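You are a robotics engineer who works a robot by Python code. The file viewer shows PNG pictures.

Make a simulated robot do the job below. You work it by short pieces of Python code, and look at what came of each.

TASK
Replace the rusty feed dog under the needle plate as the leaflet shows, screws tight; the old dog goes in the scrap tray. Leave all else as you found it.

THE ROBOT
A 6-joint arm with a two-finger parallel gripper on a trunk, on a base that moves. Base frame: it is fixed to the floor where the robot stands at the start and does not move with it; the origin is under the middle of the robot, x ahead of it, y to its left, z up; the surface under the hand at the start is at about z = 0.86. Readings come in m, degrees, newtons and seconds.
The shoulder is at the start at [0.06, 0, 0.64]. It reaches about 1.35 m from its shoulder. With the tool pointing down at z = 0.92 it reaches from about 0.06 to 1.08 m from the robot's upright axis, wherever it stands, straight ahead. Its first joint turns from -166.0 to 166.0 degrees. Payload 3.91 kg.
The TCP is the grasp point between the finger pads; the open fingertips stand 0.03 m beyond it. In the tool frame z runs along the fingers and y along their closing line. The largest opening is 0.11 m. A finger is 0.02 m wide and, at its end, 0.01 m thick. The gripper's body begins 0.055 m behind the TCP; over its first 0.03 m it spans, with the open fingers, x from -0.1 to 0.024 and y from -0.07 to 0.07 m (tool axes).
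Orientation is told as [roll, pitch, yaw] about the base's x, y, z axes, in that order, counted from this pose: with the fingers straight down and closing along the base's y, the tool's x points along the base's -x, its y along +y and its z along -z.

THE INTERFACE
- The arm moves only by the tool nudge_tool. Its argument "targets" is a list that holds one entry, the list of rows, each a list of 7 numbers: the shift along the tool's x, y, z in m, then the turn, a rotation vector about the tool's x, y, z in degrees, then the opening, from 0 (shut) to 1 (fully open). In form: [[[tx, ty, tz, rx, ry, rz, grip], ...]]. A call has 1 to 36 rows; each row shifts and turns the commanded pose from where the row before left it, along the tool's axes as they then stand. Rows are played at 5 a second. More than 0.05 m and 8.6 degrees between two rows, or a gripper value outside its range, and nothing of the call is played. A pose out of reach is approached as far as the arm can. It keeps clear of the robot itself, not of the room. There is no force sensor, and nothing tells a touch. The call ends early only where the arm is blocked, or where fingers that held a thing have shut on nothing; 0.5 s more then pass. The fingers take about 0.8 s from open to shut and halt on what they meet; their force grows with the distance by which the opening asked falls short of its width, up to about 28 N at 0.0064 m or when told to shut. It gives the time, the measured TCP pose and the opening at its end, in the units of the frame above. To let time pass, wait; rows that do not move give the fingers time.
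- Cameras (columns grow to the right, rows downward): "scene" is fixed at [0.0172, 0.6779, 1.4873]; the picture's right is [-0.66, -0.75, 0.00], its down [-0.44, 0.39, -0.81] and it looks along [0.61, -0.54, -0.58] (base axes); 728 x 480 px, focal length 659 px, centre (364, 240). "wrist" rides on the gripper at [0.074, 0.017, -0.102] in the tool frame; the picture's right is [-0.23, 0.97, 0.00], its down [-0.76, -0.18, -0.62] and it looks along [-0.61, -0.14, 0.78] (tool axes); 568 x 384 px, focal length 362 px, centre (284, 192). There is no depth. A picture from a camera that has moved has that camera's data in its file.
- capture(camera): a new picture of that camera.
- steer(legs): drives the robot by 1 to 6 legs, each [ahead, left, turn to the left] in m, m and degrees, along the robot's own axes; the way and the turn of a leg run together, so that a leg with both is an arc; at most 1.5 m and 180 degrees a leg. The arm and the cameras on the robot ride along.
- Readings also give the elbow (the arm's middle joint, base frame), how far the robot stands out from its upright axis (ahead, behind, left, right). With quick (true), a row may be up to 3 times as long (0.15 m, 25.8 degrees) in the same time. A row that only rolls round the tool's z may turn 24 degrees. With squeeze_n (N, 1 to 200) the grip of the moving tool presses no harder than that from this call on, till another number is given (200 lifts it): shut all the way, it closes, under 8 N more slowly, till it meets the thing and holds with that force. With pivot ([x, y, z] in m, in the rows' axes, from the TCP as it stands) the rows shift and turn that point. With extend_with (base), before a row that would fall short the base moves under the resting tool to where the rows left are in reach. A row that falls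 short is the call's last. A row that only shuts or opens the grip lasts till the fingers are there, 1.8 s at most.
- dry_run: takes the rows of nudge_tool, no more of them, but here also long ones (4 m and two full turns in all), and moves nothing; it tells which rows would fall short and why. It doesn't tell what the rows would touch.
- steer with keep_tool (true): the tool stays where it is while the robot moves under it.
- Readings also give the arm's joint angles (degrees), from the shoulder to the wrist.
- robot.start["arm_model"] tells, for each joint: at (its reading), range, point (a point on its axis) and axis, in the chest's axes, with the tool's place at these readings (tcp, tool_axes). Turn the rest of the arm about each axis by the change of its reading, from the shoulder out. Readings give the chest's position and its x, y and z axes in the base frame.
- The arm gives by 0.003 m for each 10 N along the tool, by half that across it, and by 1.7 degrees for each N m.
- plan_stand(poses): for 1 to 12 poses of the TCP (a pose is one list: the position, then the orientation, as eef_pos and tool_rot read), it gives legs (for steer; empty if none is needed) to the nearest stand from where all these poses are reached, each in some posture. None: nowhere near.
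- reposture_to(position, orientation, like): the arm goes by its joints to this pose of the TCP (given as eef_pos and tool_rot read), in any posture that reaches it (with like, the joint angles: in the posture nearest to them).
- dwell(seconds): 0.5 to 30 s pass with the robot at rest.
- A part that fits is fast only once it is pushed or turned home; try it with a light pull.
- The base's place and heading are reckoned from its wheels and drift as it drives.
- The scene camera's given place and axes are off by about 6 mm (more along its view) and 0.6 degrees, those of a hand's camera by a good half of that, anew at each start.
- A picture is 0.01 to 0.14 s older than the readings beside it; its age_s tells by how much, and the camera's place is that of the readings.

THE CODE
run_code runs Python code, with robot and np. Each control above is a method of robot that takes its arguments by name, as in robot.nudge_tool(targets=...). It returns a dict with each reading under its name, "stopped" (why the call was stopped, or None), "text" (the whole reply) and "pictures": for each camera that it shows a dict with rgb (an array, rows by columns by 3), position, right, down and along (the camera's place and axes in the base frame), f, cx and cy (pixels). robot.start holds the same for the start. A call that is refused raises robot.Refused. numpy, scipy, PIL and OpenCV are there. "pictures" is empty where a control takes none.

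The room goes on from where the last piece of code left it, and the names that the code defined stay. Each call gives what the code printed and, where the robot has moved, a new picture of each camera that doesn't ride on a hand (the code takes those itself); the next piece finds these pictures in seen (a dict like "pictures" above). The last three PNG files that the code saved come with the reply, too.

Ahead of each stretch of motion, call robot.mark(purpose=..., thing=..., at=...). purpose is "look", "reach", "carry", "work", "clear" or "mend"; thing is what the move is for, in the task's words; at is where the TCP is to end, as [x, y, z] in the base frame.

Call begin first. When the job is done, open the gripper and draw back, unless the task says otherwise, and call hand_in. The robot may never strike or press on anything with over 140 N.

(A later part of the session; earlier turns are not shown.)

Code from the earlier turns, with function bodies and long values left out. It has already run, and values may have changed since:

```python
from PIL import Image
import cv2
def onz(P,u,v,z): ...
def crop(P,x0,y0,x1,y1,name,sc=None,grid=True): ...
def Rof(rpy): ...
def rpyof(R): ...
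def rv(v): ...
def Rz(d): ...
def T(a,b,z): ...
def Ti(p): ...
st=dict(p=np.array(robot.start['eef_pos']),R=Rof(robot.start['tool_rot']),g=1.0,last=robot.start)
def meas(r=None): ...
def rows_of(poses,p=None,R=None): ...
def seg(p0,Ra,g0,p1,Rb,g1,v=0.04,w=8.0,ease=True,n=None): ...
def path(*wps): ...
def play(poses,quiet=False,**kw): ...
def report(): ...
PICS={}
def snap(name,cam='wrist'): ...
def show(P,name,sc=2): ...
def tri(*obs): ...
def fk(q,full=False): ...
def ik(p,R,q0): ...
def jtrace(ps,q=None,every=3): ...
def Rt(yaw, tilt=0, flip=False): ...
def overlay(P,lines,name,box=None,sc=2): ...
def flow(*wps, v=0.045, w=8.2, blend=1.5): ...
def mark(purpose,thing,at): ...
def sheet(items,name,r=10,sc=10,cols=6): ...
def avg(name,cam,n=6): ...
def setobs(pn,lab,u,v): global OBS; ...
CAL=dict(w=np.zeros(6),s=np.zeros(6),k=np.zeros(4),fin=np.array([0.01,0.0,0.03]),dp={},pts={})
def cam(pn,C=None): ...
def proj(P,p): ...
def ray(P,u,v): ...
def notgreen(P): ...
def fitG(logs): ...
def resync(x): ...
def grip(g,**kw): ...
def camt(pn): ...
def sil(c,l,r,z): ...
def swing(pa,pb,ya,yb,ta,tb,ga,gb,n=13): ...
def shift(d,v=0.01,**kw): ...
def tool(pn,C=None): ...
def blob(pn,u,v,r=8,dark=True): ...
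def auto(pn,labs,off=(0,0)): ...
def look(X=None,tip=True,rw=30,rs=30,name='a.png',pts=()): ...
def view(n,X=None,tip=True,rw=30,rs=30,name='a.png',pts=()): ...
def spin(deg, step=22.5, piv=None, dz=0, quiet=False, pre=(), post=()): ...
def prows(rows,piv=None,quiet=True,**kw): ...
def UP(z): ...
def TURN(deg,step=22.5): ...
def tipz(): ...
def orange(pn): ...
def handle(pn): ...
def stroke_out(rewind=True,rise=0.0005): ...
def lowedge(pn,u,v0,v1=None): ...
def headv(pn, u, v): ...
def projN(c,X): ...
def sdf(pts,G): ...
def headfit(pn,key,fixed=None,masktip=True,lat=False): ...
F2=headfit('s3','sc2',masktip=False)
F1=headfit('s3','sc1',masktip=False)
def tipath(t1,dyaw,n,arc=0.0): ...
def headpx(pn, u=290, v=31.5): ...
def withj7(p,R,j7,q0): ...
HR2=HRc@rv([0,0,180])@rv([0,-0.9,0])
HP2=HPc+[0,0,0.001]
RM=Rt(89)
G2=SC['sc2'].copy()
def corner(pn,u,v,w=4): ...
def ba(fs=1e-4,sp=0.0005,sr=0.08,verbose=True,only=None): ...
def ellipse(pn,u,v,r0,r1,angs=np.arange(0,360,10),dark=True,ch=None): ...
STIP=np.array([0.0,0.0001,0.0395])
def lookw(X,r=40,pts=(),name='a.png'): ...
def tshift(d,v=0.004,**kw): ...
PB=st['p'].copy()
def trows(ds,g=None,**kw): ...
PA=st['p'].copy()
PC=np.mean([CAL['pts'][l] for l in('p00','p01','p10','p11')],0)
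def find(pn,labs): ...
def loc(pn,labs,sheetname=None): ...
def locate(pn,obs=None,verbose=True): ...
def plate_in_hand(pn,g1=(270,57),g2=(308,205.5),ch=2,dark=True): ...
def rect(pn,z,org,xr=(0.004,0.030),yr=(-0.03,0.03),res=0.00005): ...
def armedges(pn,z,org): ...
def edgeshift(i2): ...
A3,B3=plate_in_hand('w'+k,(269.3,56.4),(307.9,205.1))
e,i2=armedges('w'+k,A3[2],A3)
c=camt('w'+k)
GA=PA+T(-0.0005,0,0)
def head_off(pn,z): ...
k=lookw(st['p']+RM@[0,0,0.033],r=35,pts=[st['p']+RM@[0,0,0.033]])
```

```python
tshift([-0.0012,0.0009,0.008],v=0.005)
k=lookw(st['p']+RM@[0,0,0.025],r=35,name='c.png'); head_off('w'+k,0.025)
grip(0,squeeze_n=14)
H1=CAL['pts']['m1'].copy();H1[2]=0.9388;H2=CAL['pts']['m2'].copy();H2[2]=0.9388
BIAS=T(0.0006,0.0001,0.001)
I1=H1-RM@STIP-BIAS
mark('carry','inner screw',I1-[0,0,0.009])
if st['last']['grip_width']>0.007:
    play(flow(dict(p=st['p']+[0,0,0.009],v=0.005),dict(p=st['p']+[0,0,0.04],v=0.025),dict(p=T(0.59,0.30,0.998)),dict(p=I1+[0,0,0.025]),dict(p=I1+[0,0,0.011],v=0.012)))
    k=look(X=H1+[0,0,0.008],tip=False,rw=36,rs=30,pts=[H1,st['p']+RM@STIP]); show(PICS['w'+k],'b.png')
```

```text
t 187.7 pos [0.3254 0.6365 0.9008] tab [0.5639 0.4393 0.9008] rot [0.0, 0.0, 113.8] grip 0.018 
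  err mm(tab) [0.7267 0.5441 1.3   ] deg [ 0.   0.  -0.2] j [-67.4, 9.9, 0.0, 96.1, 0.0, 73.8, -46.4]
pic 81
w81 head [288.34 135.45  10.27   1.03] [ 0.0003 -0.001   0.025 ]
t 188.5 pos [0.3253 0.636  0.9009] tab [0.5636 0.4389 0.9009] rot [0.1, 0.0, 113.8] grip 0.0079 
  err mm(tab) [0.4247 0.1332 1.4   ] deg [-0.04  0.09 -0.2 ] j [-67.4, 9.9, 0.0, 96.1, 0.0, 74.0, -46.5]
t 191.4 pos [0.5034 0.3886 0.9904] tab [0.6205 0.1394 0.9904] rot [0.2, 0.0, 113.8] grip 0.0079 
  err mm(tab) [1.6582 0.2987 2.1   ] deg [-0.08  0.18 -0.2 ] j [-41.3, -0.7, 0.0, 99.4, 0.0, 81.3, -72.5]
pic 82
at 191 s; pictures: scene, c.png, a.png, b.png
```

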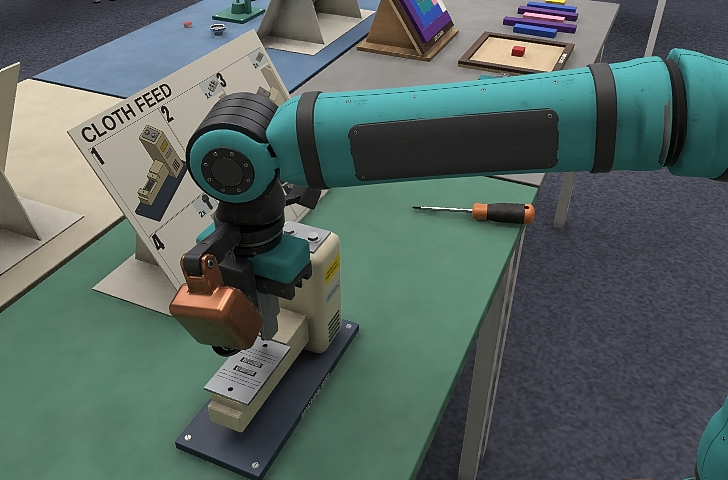

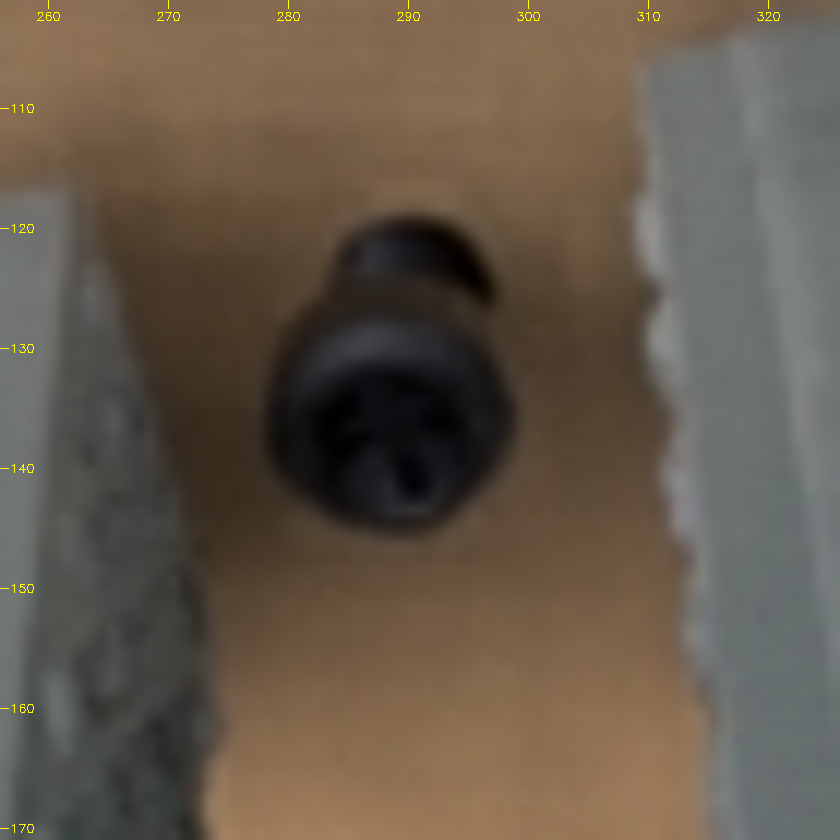

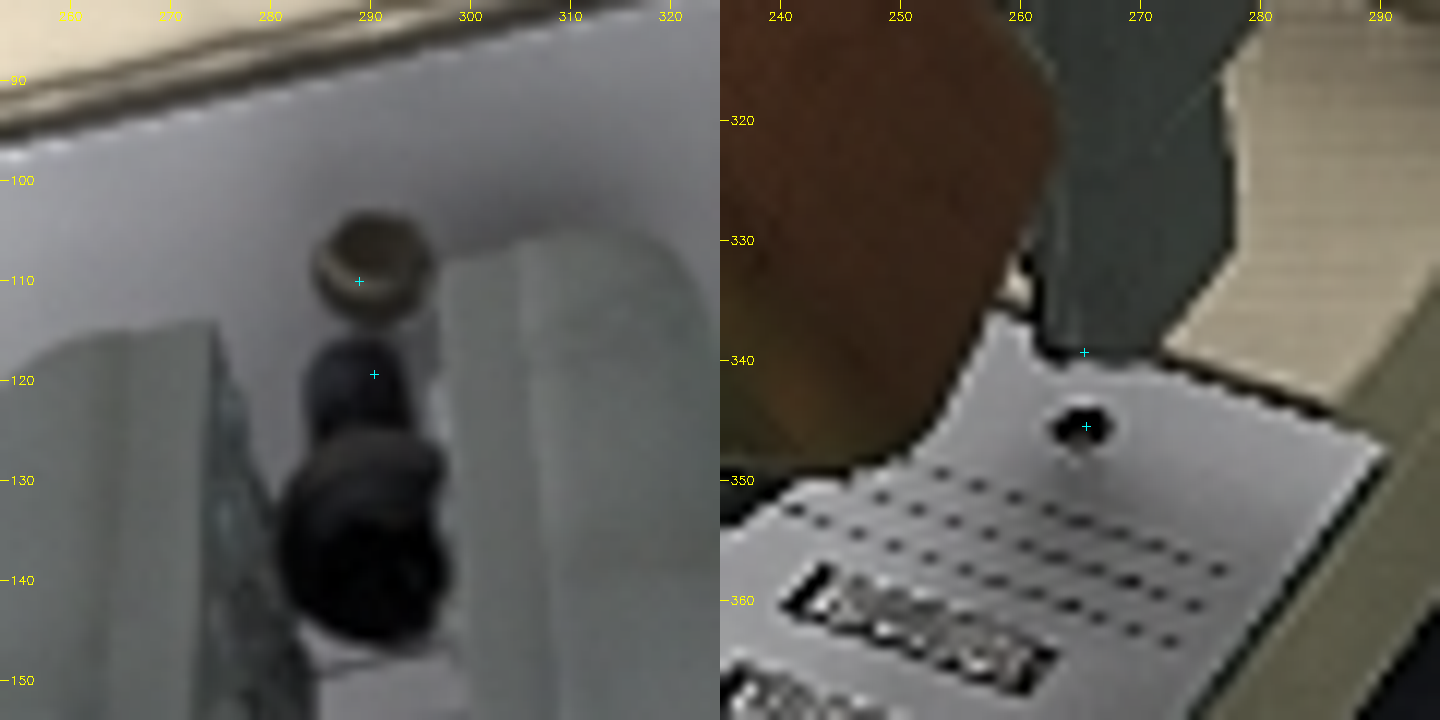

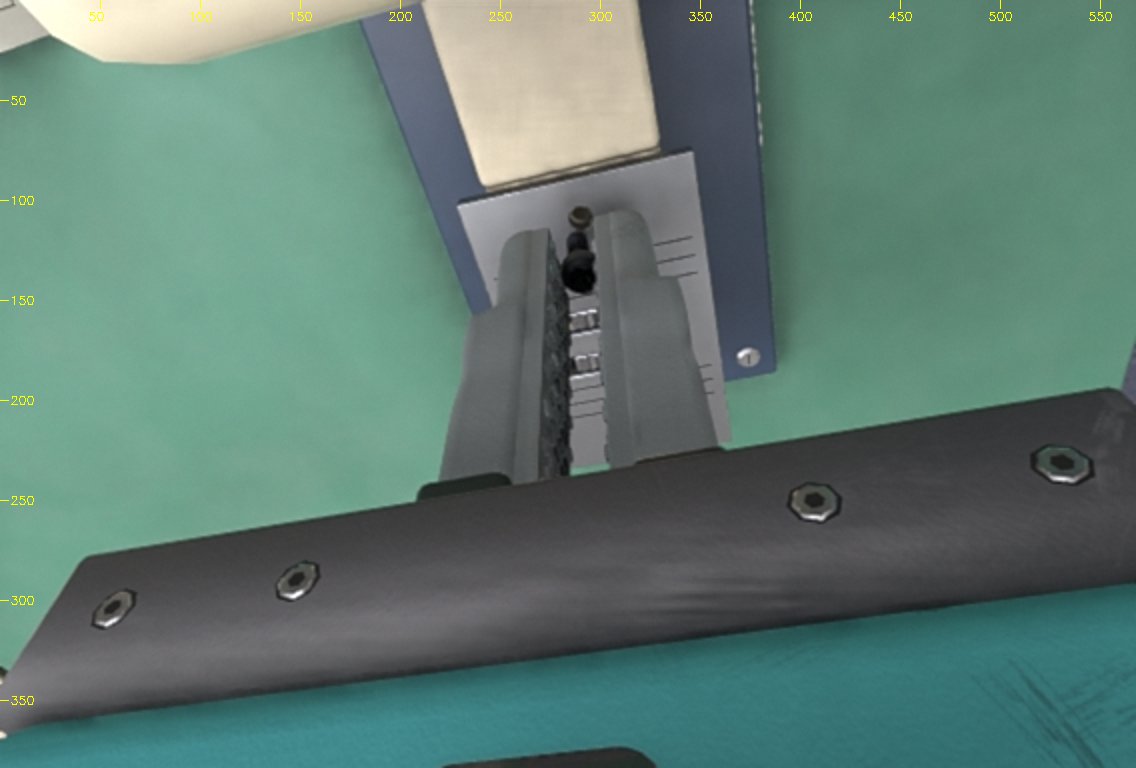

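```python
c=camt('w82'); e=ellipse('w82',290.1,108.7,4.8,8); t=onz(c,288.4,120.6,0.039); h=onz(c,*e[:2],0.0505); print(e,t,h)
hw=st['p']+st['R']@(h+[0.00015,0,0]); Rn=RM@rv([-3.0,0,0])
play(flow(dict(p=hw+[0,0,0.0015]-Rn@t,R=Rn,v=0.005,w=2)))
k=lookw(st['p']+st['R']@t,r=25,pts=[st['p']+st['R']@t,st['p']+st['R']@t-[0,0,0.0015]])
print(ellipse('w'+k,*proj(cam('w'+k),hw),4.8,9,angs=np.arange(170,371,10)))
```

```text
[290.42 108.98   6.18   1.1 ] [-0.0001 -0.0009  0.039 ] [-0.0002  0.0002  0.0505]
t 192.6 pos [0.5033 0.3886 0.9779] tab [0.6204 0.1395 0.9779] rot [2.8, -0.1, 113.8] grip 0.0079 
  err mm(tab) [ 0.6162  0.412  -0.3923] deg [ 0.17 -0.14 -0.2 ] j [-41.0, 0.2, 0.0, 99.4, 0.9, 82.8, -73.0]
pt px [288.4 120.6]
pt px [288.2  119.09]
pic 83
[289.49 118.74   7.54   1.62]
at 193 s; pictures: scene, a.png
```

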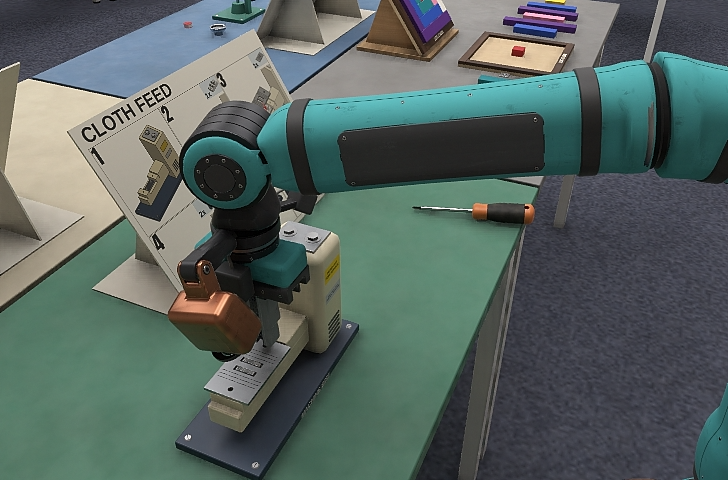

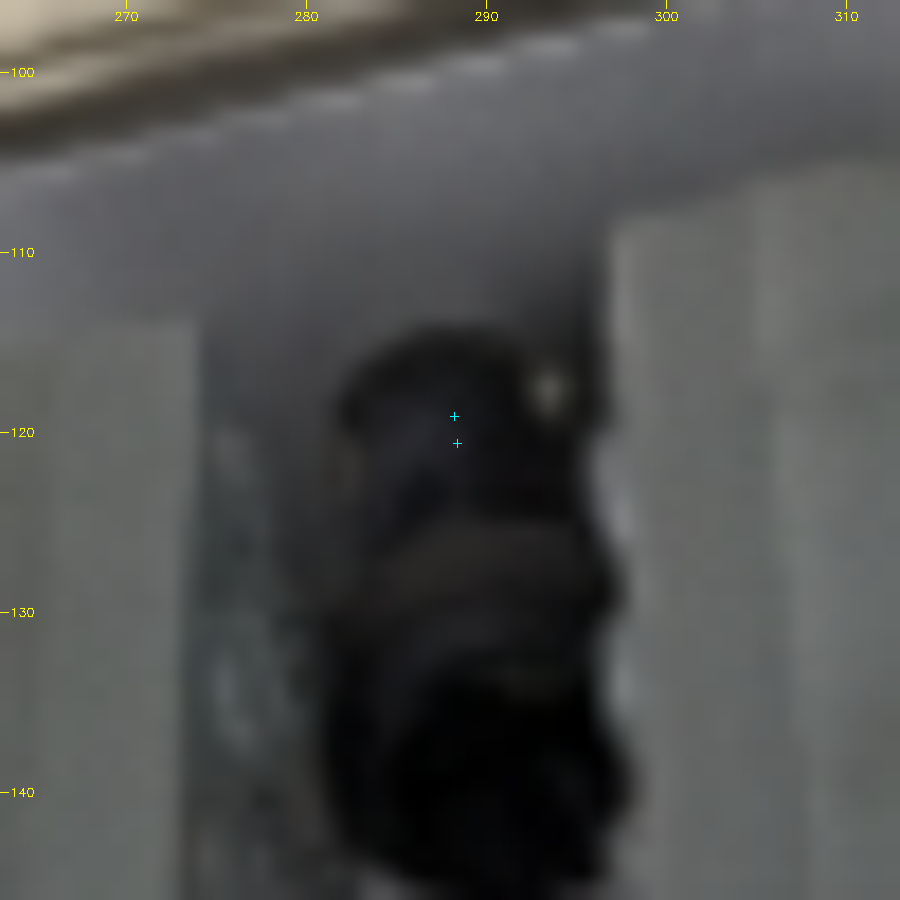

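```python
shift([0,0,-0.0085],v=0.003)
k=lookw(st['p']+st['R']@t,r=30,pts=[st['p']+st['R']@t+[0,0,0.007]])
def bright(pns,box,name,sc=12,gain=1.8):
    x0,y0,x1,y1=box; Image.fromarray(np.hstack([cv2.resize(np.clip((PICS[p]['rgb'][y0:y1,x0:x1]/255.)**0.75*255*gain/1.3,0,255).astype(np.uint8),None,fx=sc,fy=sc,interpolation=cv2.INTER_CUBIC) for p in pns])).save(name)
bright(['w82','w83','w'+k,'w49'],(272,92,308,152),'b.png',10)
for pn in('w82','w83','w'+k): tp,tR=loc(pn,['p00','p10','bs2']); print(Ti(tp+tR@t-H1))
```

```text
t 193.6 pos [0.5037 0.3881 0.9727] tab [0.6205 0.1389 0.9727] rot [2.8, -0.1, 113.9] grip 0.0079 
  err mm(tab) [ 0.7674 -0.2102  2.9077] deg [ 0.17 -0.14 -0.1 ] j [-40.9, 0.2, 0.0, 100.1, 0.9, 82.1, -73.1]
pt px [289.38 127.93]
pic 84
w82 true-cmd mm(tab) [0.9 0.1 0.7] [ 0.07  0.02 -0.15] res {'p00': 0.1, 'p10': 0.8, 'bs2': 1.7}
[0.0013 0.0001 0.0112]
w83 true-cmd mm(tab) [ 0.6 -0.5  1.2] [ 0.08 -0.02 -0.11] res {'p00': 0.8, 'p10': 0.3, 'bs2': 2.0}
[-0.0001 -0.0005  0.0017]
w84 true-cmd mm(tab) [ 0.  -0.8  2. ] [ 0.08  0.01 -0.14] res {'p00': 0.2, 'p10': 0.4, 'bs2': 2.3}
[-0.0006 -0.0008 -0.006 ]
at 194 s; pictures: scene, a.png, b.png
```

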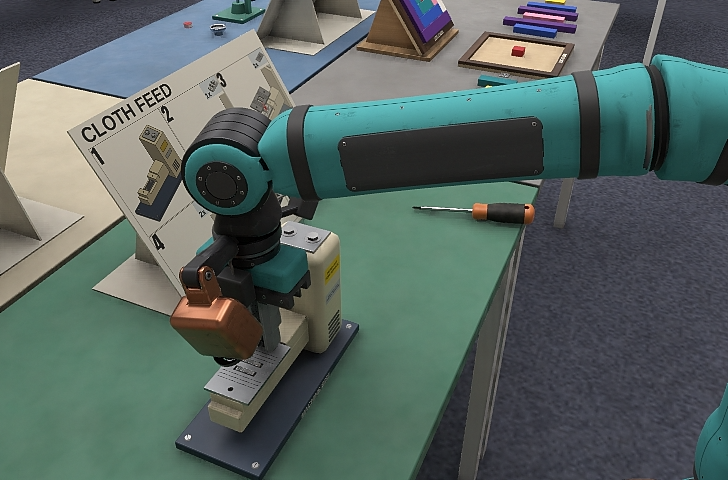

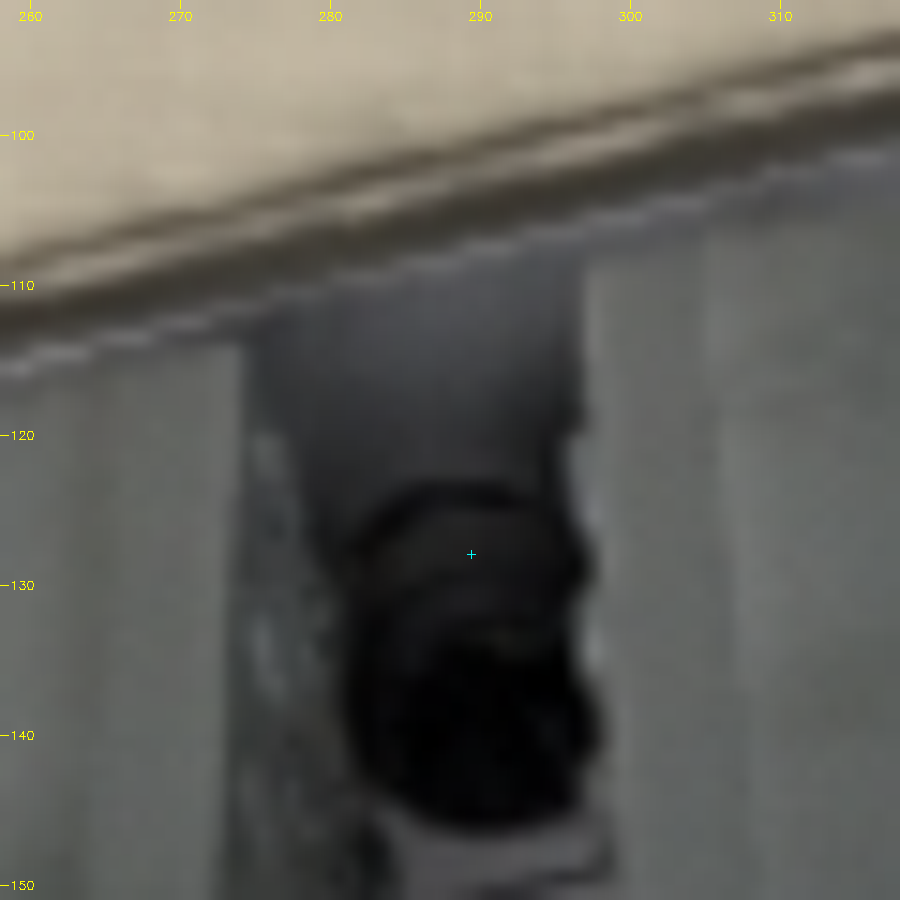

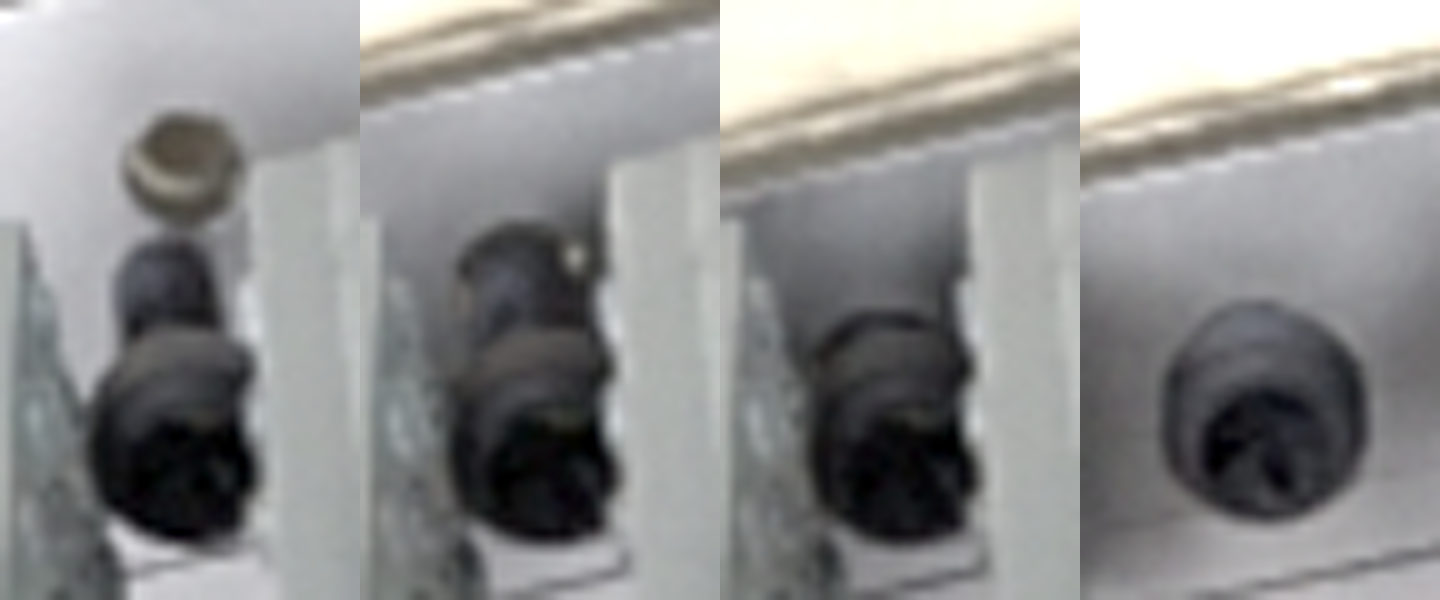

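```python
mark('clear','inner screw',st['p']+[0,0,0.025])
grip(0.17)
k=lookw(st['p']+st['R']@t,r=30); head_off('w'+k,0.027)
bright(['w84','w'+k,'w49'],(272,92,308,152),'b.png',12)
GB=PB+T(-0.0002,0.0006,0); GB[2]=0.8995
mark('reach','outer screw',GB)
play(flow(dict(p=st['p']+[0,0,0.025],v=0.02),dict(p=T(0.585,0.32,0.985),R=RM),dict(p=GB+[0,0,0.04]),dict(p=GB+[0,0,0.008],v=0.015)))
k=lookw(st['p']+RM@[0,0,0.033],r=35,pts=[st['p']+RM@[0,0,0.033]]); h=head_off('w'+k,0.033)
```

```text
t 194.2 pos [0.504  0.3882 0.9722] tab [0.6208 0.1388 0.9722] rot [3.0, -0.1, 113.9] grip 0.0193 
  err mm(tab) [ 1.0815 -0.2463  2.4077] deg [ 0.09  0.04 -0.1 ] j [-40.9, 0.3, 0.0, 100.1, 0.9, 82.1, -73.1]
pic 85
w85 head [289.46 134.34  10.61   1.02] [-0.0004 -0.0006  0.027 ]
t 197.2 pos [0.3111 0.6692 0.9093] tab [0.5648 0.475  0.9093] rot [0.2, -0.2, 113.8] grip 0.0193 
  err mm(tab) [0.4744 1.3189 1.8   ] deg [ 0.1   0.26 -0.2 ] j [-69.4, 12.1, 0.0, 92.4, 0.2, 75.2, -44.4]
pt px [290.42 126.4 ]
pic 86
w86 head [291.4  124.88  10.08   1.09] [0.0006 0.0006 0.033 ]
at 197 s; pictures: scene, b.png, a.png
```

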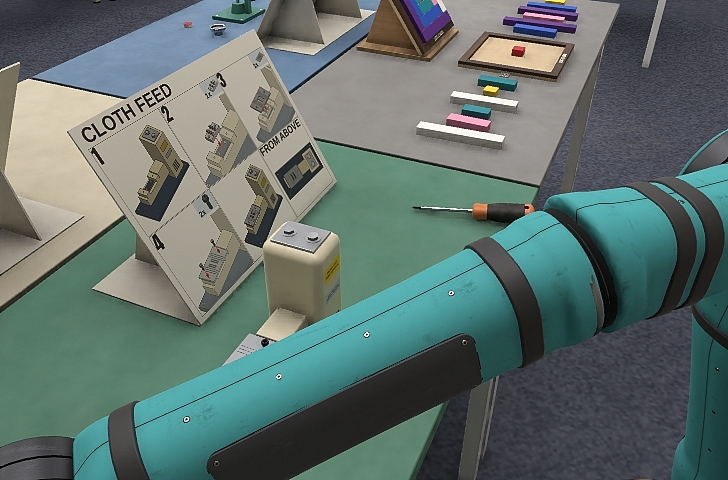

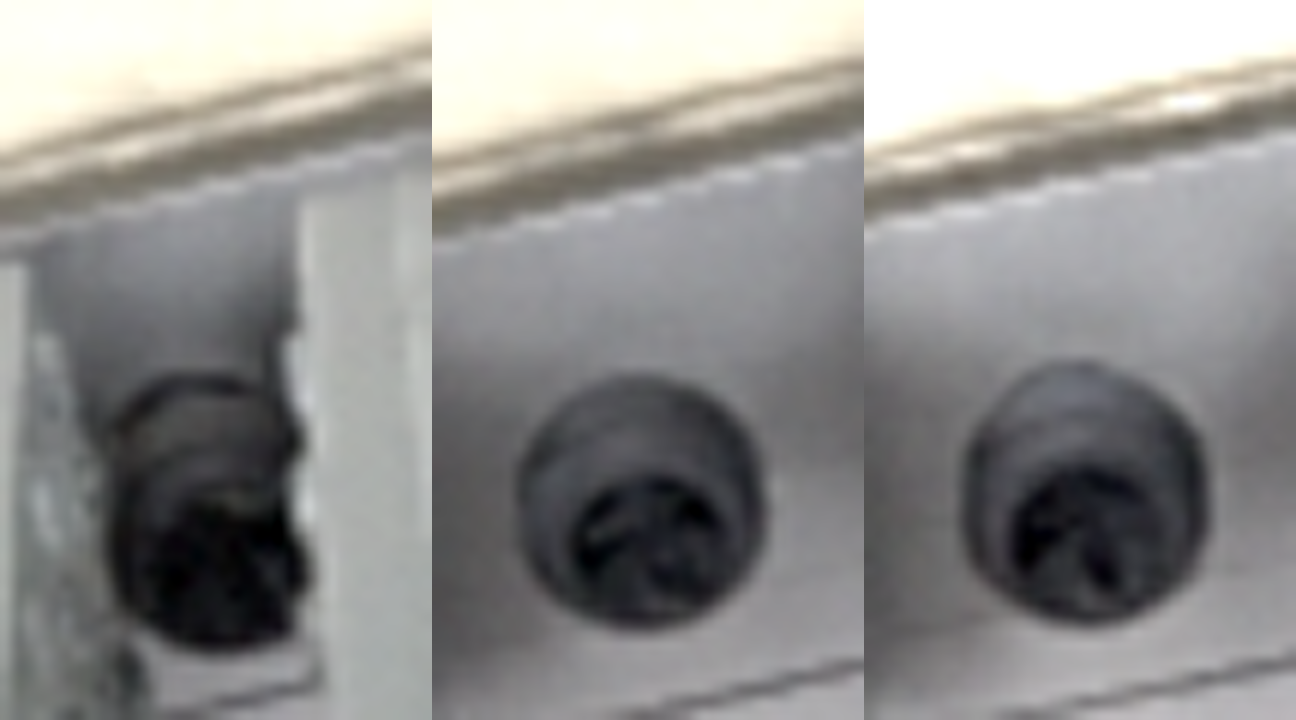

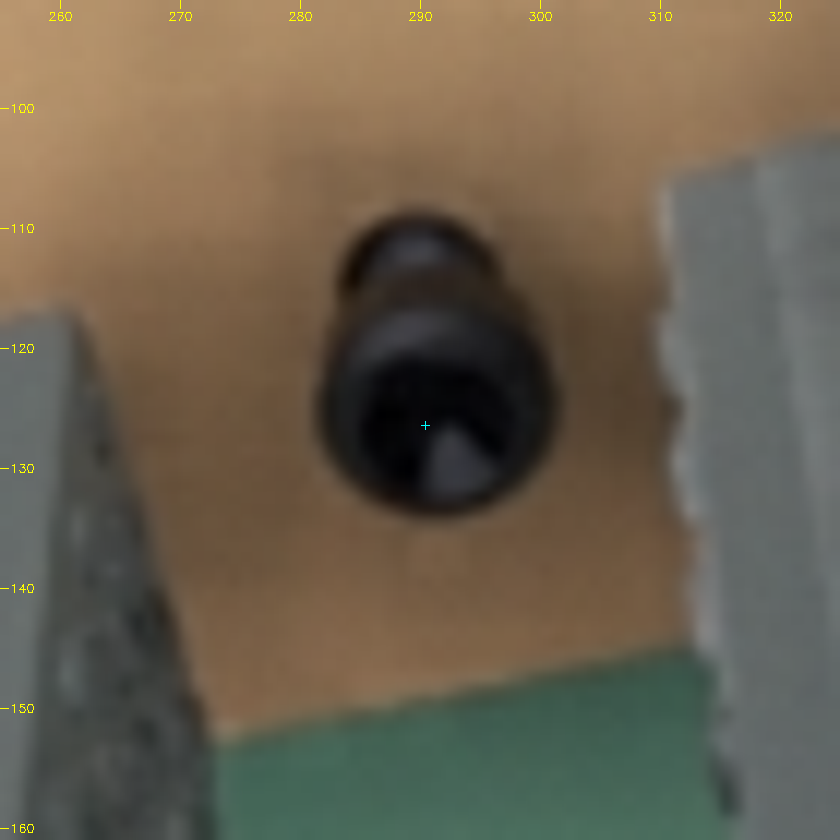

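```python
tshift([0.0004,0.0002,0.008],v=0.005)
k=lookw(st['p']+RM@[0,0,0.025],r=35,name='c.png'); head_off('w'+k,0.025)
grip(0,squeeze_n=14)
I2=H2-RM@STIP-BIAS
mark('carry','outer screw',I2-[0,0,0.009])
if st['last']['grip_width']>0.007:
    play(flow(dict(p=st['p']+[0,0,0.009],v=0.005),dict(p=st['p']+[0,0,0.04],v=0.025),dict(p=T(0.595,0.32,0.998)),dict(p=I2+[0,0,0.025]),dict(p=I2+[0,0,0.011],v=0.012)))
    k=look(X=H2+[0,0,0.008],tip=False,rw=36,rs=60,pts=[H2,st['p']+RM@STIP]); bright(['w82','w'+k,'w42'],(272,92,308,152),'b.png',12)
```

```text
t 198.2 pos [0.3108 0.6685 0.9022] tab [0.5642 0.4745 0.9022] rot [0.2, -0.2, 113.8] grip 0.0193 
  err mm(tab) [0.1136 1.2077 2.7   ] deg [ 0.1   0.26 -0.2 ] j [-69.4, 12.1, 0.0, 93.2, 0.2, 74.4, -44.4]
pic 87
w87 head [290.67 135.39  10.46   1.08] [0.0001 0.     0.025 ]
t 199.1 pos [0.3107 0.6682 0.9023] tab [0.564  0.4743 0.9023] rot [-0.3, 0.2, 113.8] grip 0.0079 
  err mm(tab) [-0.1038  0.9781  2.8   ] deg [-0.06 -0.36 -0.2 ] j [-69.6, 12.1, 0.0, 93.2, -0.3, 74.3, -44.2]
t 202.1 pos [0.4728 0.4535 0.9899] tab [0.6202 0.2112 0.9899] rot [-0.3, 0.0, 113.8] grip 0.0079 
  err mm(tab) [0.0313 0.3294 1.6   ] deg [ 0.12 -0.27 -0.2 ] j [-47.8, 1.4, 0.0, 97.0, -0.2, 81.1, -66.0]
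pic 88
at 202 s; pictures: scene, c.png, a.png, b.png
```

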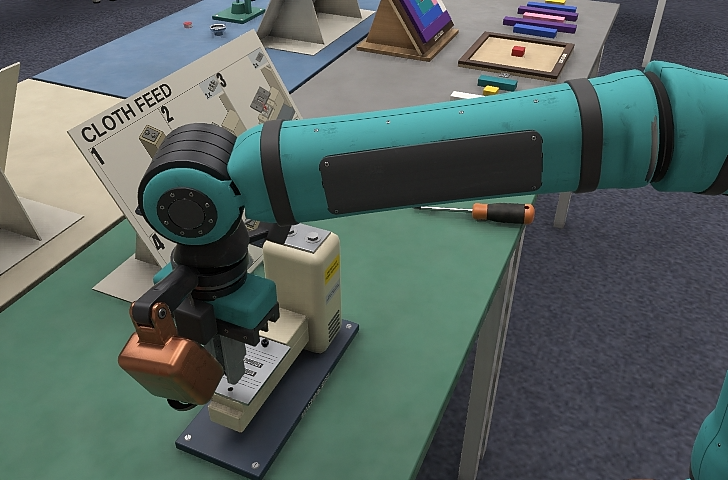

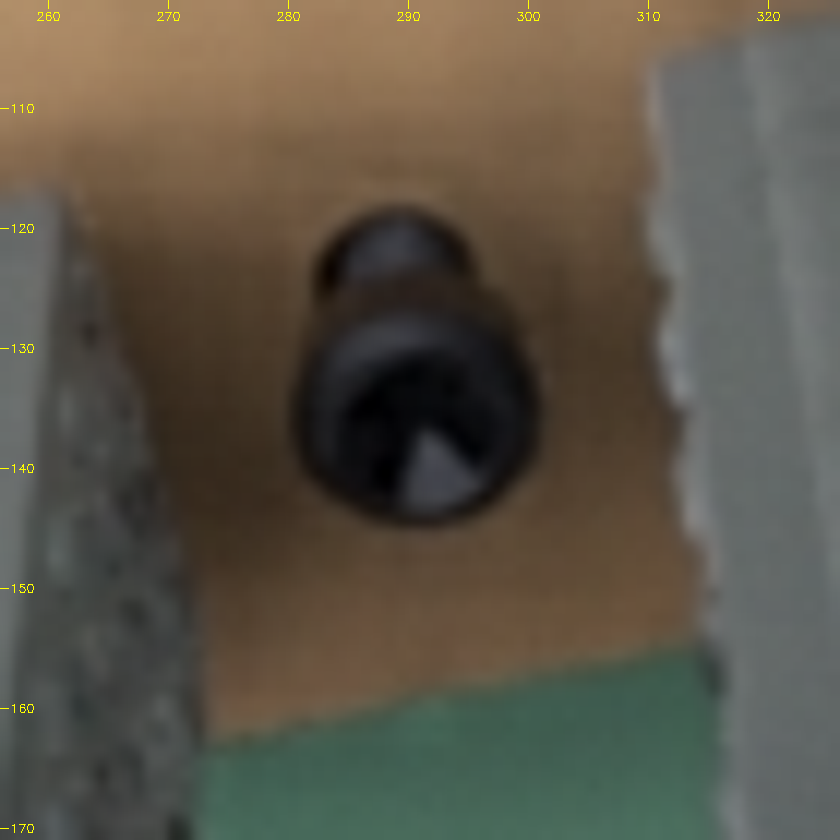

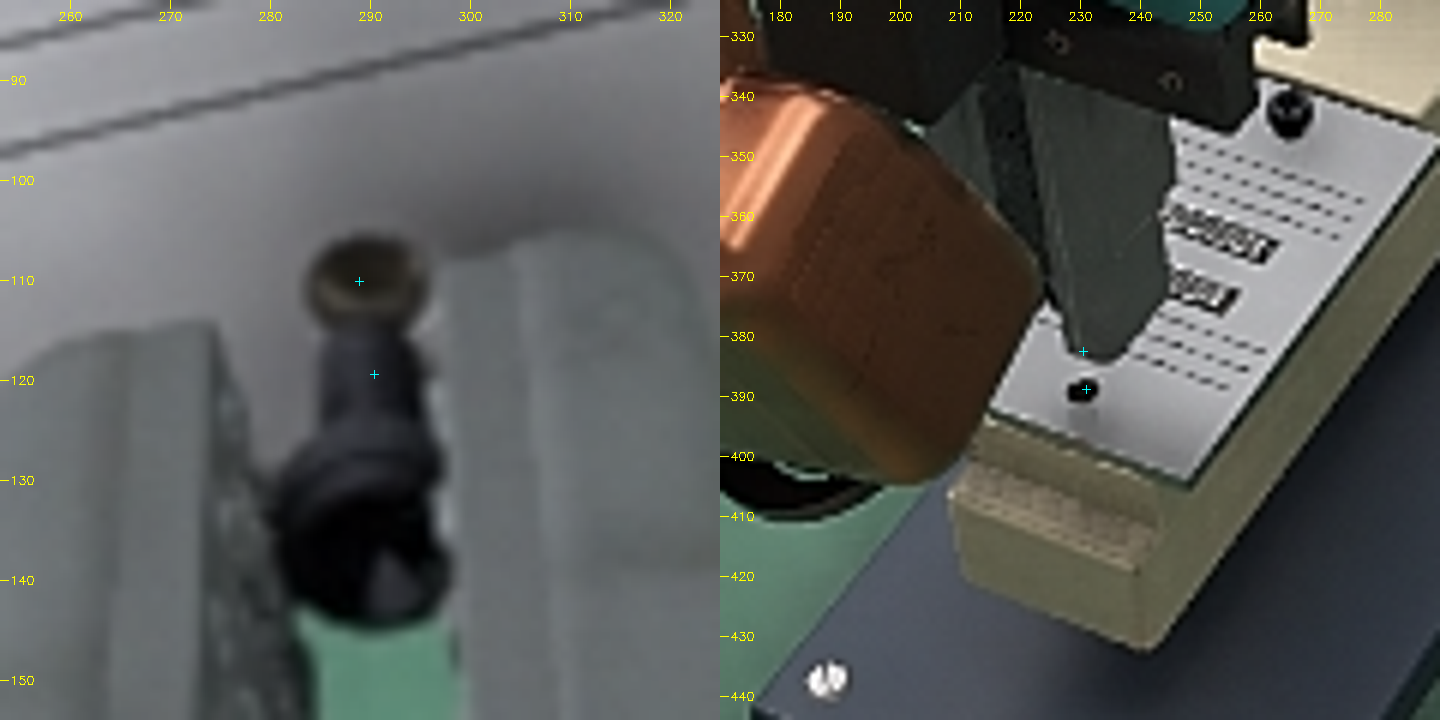

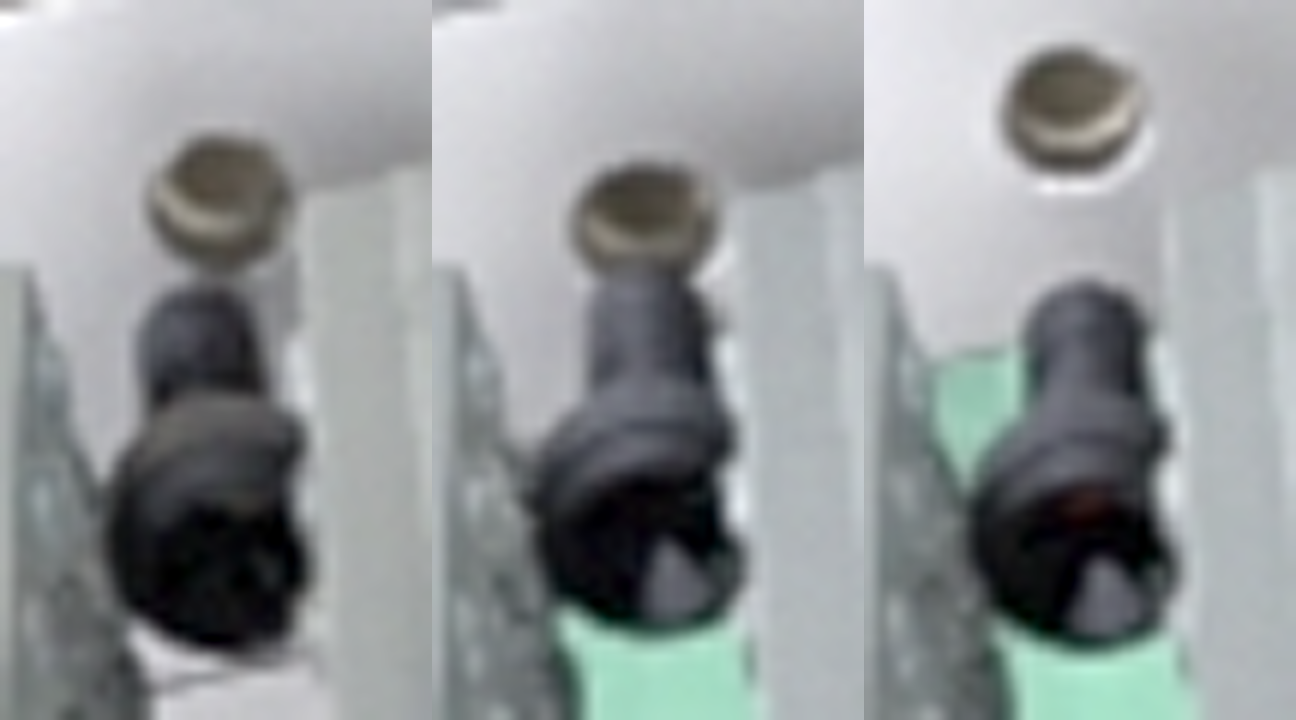

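```python
c=camt('w88'); t=onz(c,289.8,118.8,0.0395); h=onz(c,289.8,110.8,0.0505); print(t,h)
tshift(h-t+[0.00015,0,-0.0012],v=0.005)
k=lookw(st['p']+st['R']@t,r=25,pts=[st['p']+st['R']@t]); bright(['w88','w'+k],(272,92,308,152),'b.png',14)
```

```text
[ 0.0004 -0.0001  0.0395] [-0.0011 -0.0003  0.0505]
t 203.0 pos [0.4723 0.4547 0.9811] tab [0.6202 0.2125 0.9811] rot [-0.3, 0.1, 113.8] grip 0.0079 
  err mm(tab) [-0.1081  0.3525  2.6   ] deg [ 0.03 -0.31 -0.2 ] j [-47.9, 1.6, 0.0, 97.7, -0.3, 80.2, -65.9]
pt px [289.8 118.8]
pic 89
at 203 s; pictures: scene, a.png, b.png
```

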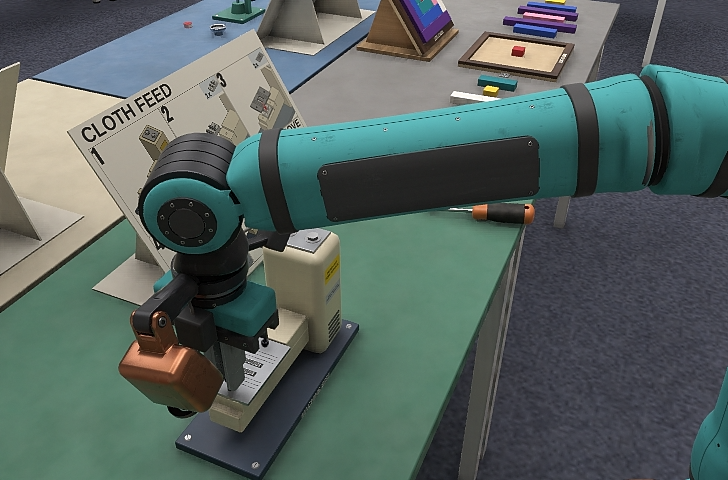

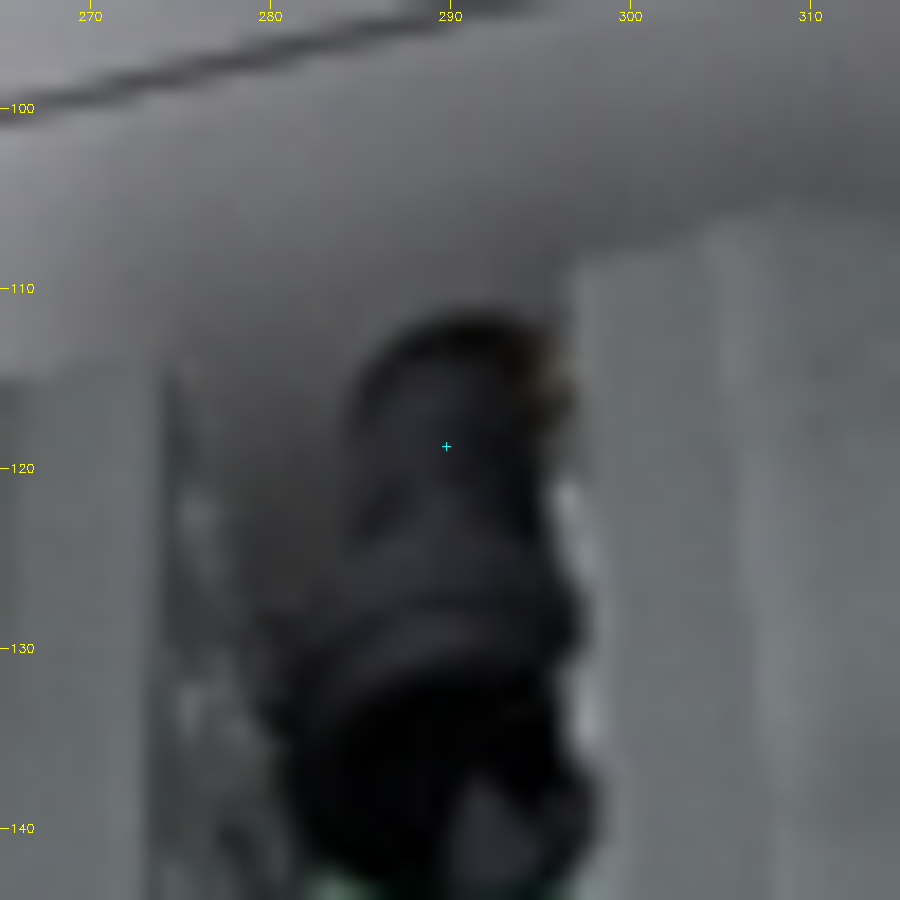

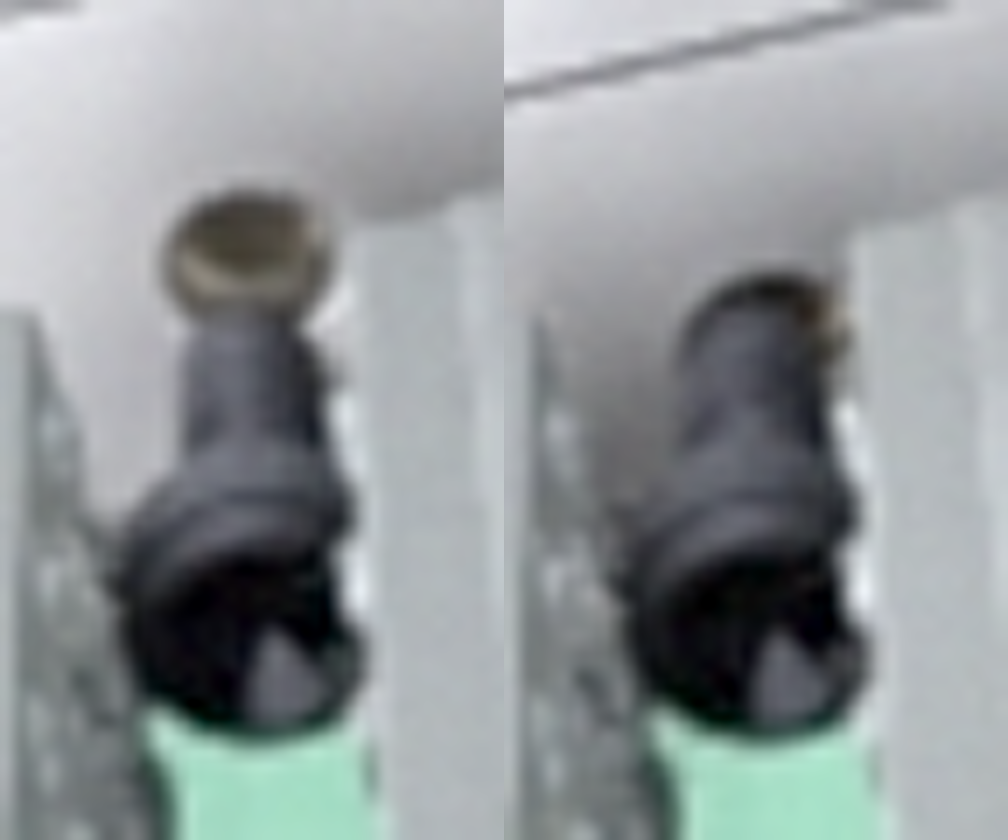

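```python
trows([[0.0001,0.0005,0.001],[0,0,0.0025],[0,0,0.003],[0,0,0.002]])
k=lookw(st['p']+st['R']@t,r=30); bright(['w89','w'+k,'w84','w41'],(272,92,308,152),'b.png',10)
for pn in('w88','w89','w'+k,'w41'): tp,tR=loc(pn,['q1','q2','q3','q4','bs2']); print(Ti(tp+tR@t-H2))
```

```text
t 204.2 pos [0.4723 0.4548 0.9719] tab [0.6203 0.2126 0.9719] rot [-0.3, 0.1, 113.8] grip 0.008 
  err mm(tab) [0.4359 0.5344 1.9   ] deg [ 0.03 -0.31 -0.2 ] j [-47.9, 1.6, 0.0, 98.6, -0.3, 79.2, -65.8]
pic 90
w88 true-cmd mm(tab) [ 0.3 -0.2 -0.3] [ 0.07 -0.   -0.14] res {'q1': 0.4, 'q2': 0.2, 'q3': 0.6, 'q4': 0.5, 'bs2': 1.9}
[-0.0001 -0.0007  0.0097]
w89 true-cmd mm(tab) [ 0.9 -0.4  0.5] [ 0.06 -0.01 -0.12] res {'q1': 0.3, 'q2': 0.6, 'q3': 0.3, 'q4': 0.6, 'bs2': 1.4}
[0.0007 0.0004 0.0007]
w90 true-cmd mm(tab) [ 1.   0.1 -0.1] [ 0.08 -0.01 -0.15] res {'q1': 0.4, 'q2': 0.9, 'q3': 0.3, 'q4': 1.0, 'bs2': 2.1}
[ 0.0004  0.0008 -0.0084]
w41 true-cmd mm(tab) [ 0.3 -0.1 -0.3] [ 0.02  0.03 -0.02] res {'q1': 0.3, 'q2': 0.3, 'q3': 0.3, 'q4': 0.7, 'bs2': 0.4}
[ 0.0004 -0.0001 -0.0094]
at 204 s; pictures: scene, a.png, b.png
```

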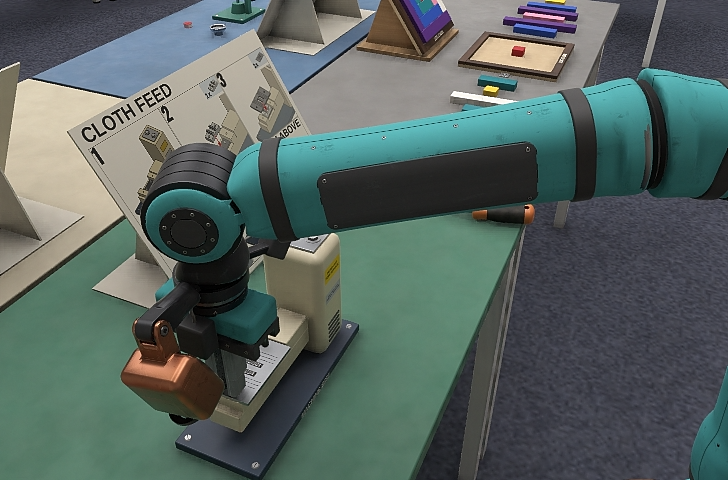

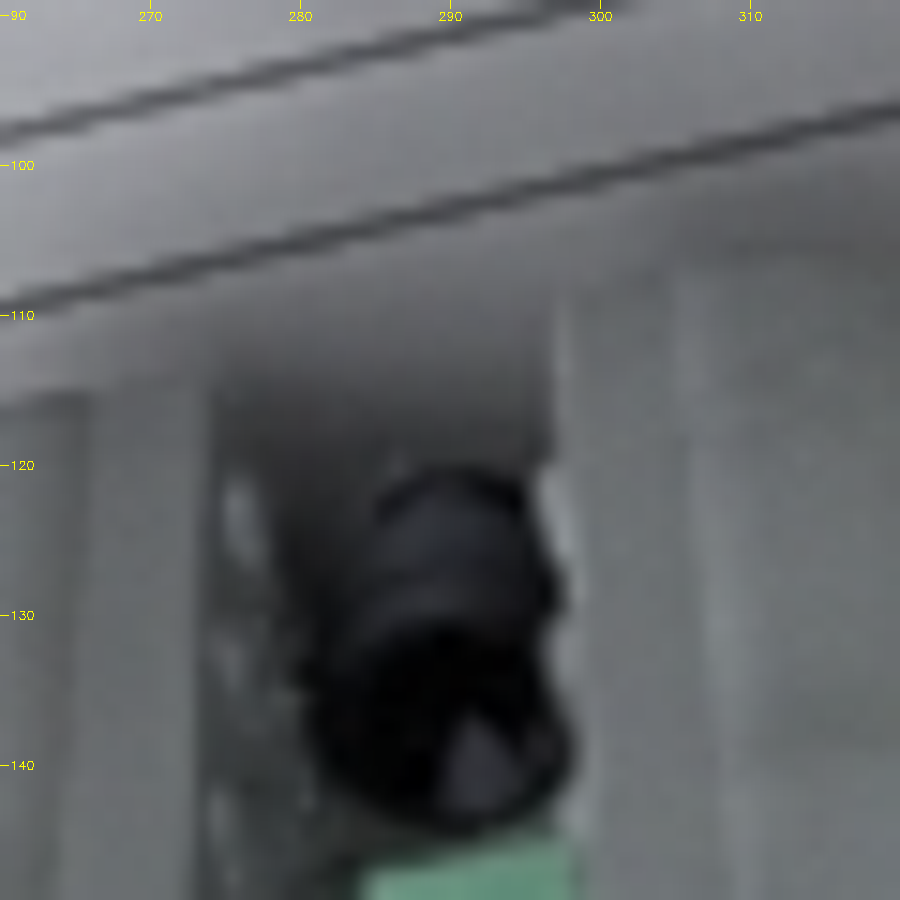

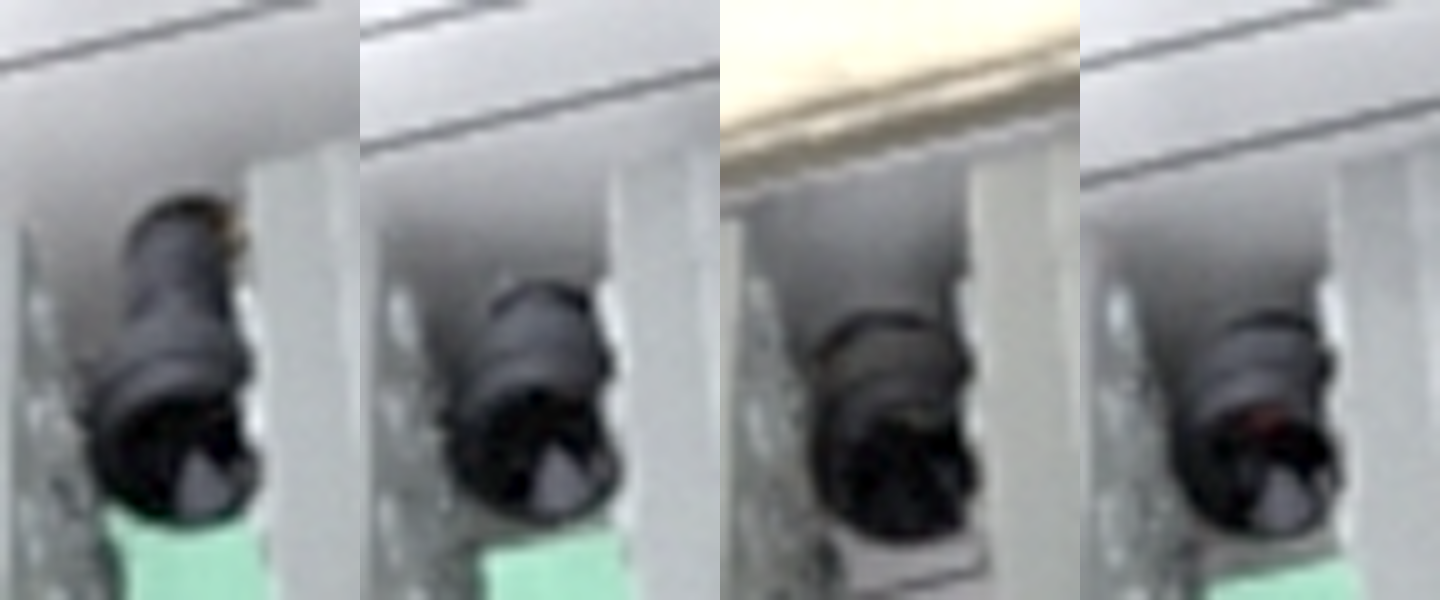

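```python
mark('clear','outer screw',st['p']+[0,0,0.03])
grip(0.17)
k=lookw(st['p']+st['R']@t,r=30); bright(['w90','w'+k,'w40'],(272,92,308,152),'b.png',12)
HR3=Rz(0.5)@HR2@rv([0,0.4,0]); HP3=HP2-[0,0,0.0007]
mark('reach','screwdriver',HP3)
ps=flow(dict(p=st['p']+[0,0,0.025],v=0.02),dict(p=G2+T(-0.03,0,0.06),R=Rt(85)),dict(p=T(.45,.10,1.07),R=Rt(55,8),g=0.3),dict(p=T(.425,-.26,1.0),R=Rt(12,62)@rv([0,0,-8]),g=0.5),dict(p=HP3+T(-0.003,0,0.05),R=HR3),dict(p=HP3+[0,0,0.01],v=0.02),dict(p=HP3,v=0.007),blend=2)
play(ps)
k=look(X=HP2+HR2@[0,0,0.07],rw=120,rs=90)
print(headfit('s'+k,'sc1',F1,lat=True,masktip=False),headfit('s'+k,'sc2',F2,lat=True,masktip=False))
print(headfit('s38','sc1',F1,lat=True,masktip=False),headfit('s38','sc2',F2,lat=True,masktip=False))
bright(['s38','s'+k],(195,325,300,415),'c.png',7,1.3)
```

```text
t 204.8 pos [0.4722 0.4546 0.972 ] tab [0.6201 0.2124 0.972 ] rot [-0.3, 0.1, 113.8] grip 0.0192 
  err mm(tab) [0.2607 0.3954 2.    ] deg [ 0.03 -0.31 -0.2 ] j [-47.9, 1.6, 0.0, 98.6, -0.3, 79.3, -65.9]
pic 91
t 210.8 pos [ 0.5397 -0.1357  0.8751] tab [ 0.4318 -0.3511  0.8751] rot [6.9, -86.9, 30.7] grip 0.0551 
  err mm(tab) [ 0.8618 -0.9014 -0.1231] deg [0.3  0.13 0.19] j [39.3, -6.1, 0.0, 140.2, 97.0, 78.6, -134.1]
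pic 92
(array([ 2.75, -0.  ]), np.float64(1.7)) (array([3.2, 0. ]), np.float64(1.3))
(array([2.44, 0.32]), np.float64(0.99)) (array([ 2.99, -0.3 ]), np.float64(1.04))
at 211 s; pictures: scene, b.png, a.png, c.png
```

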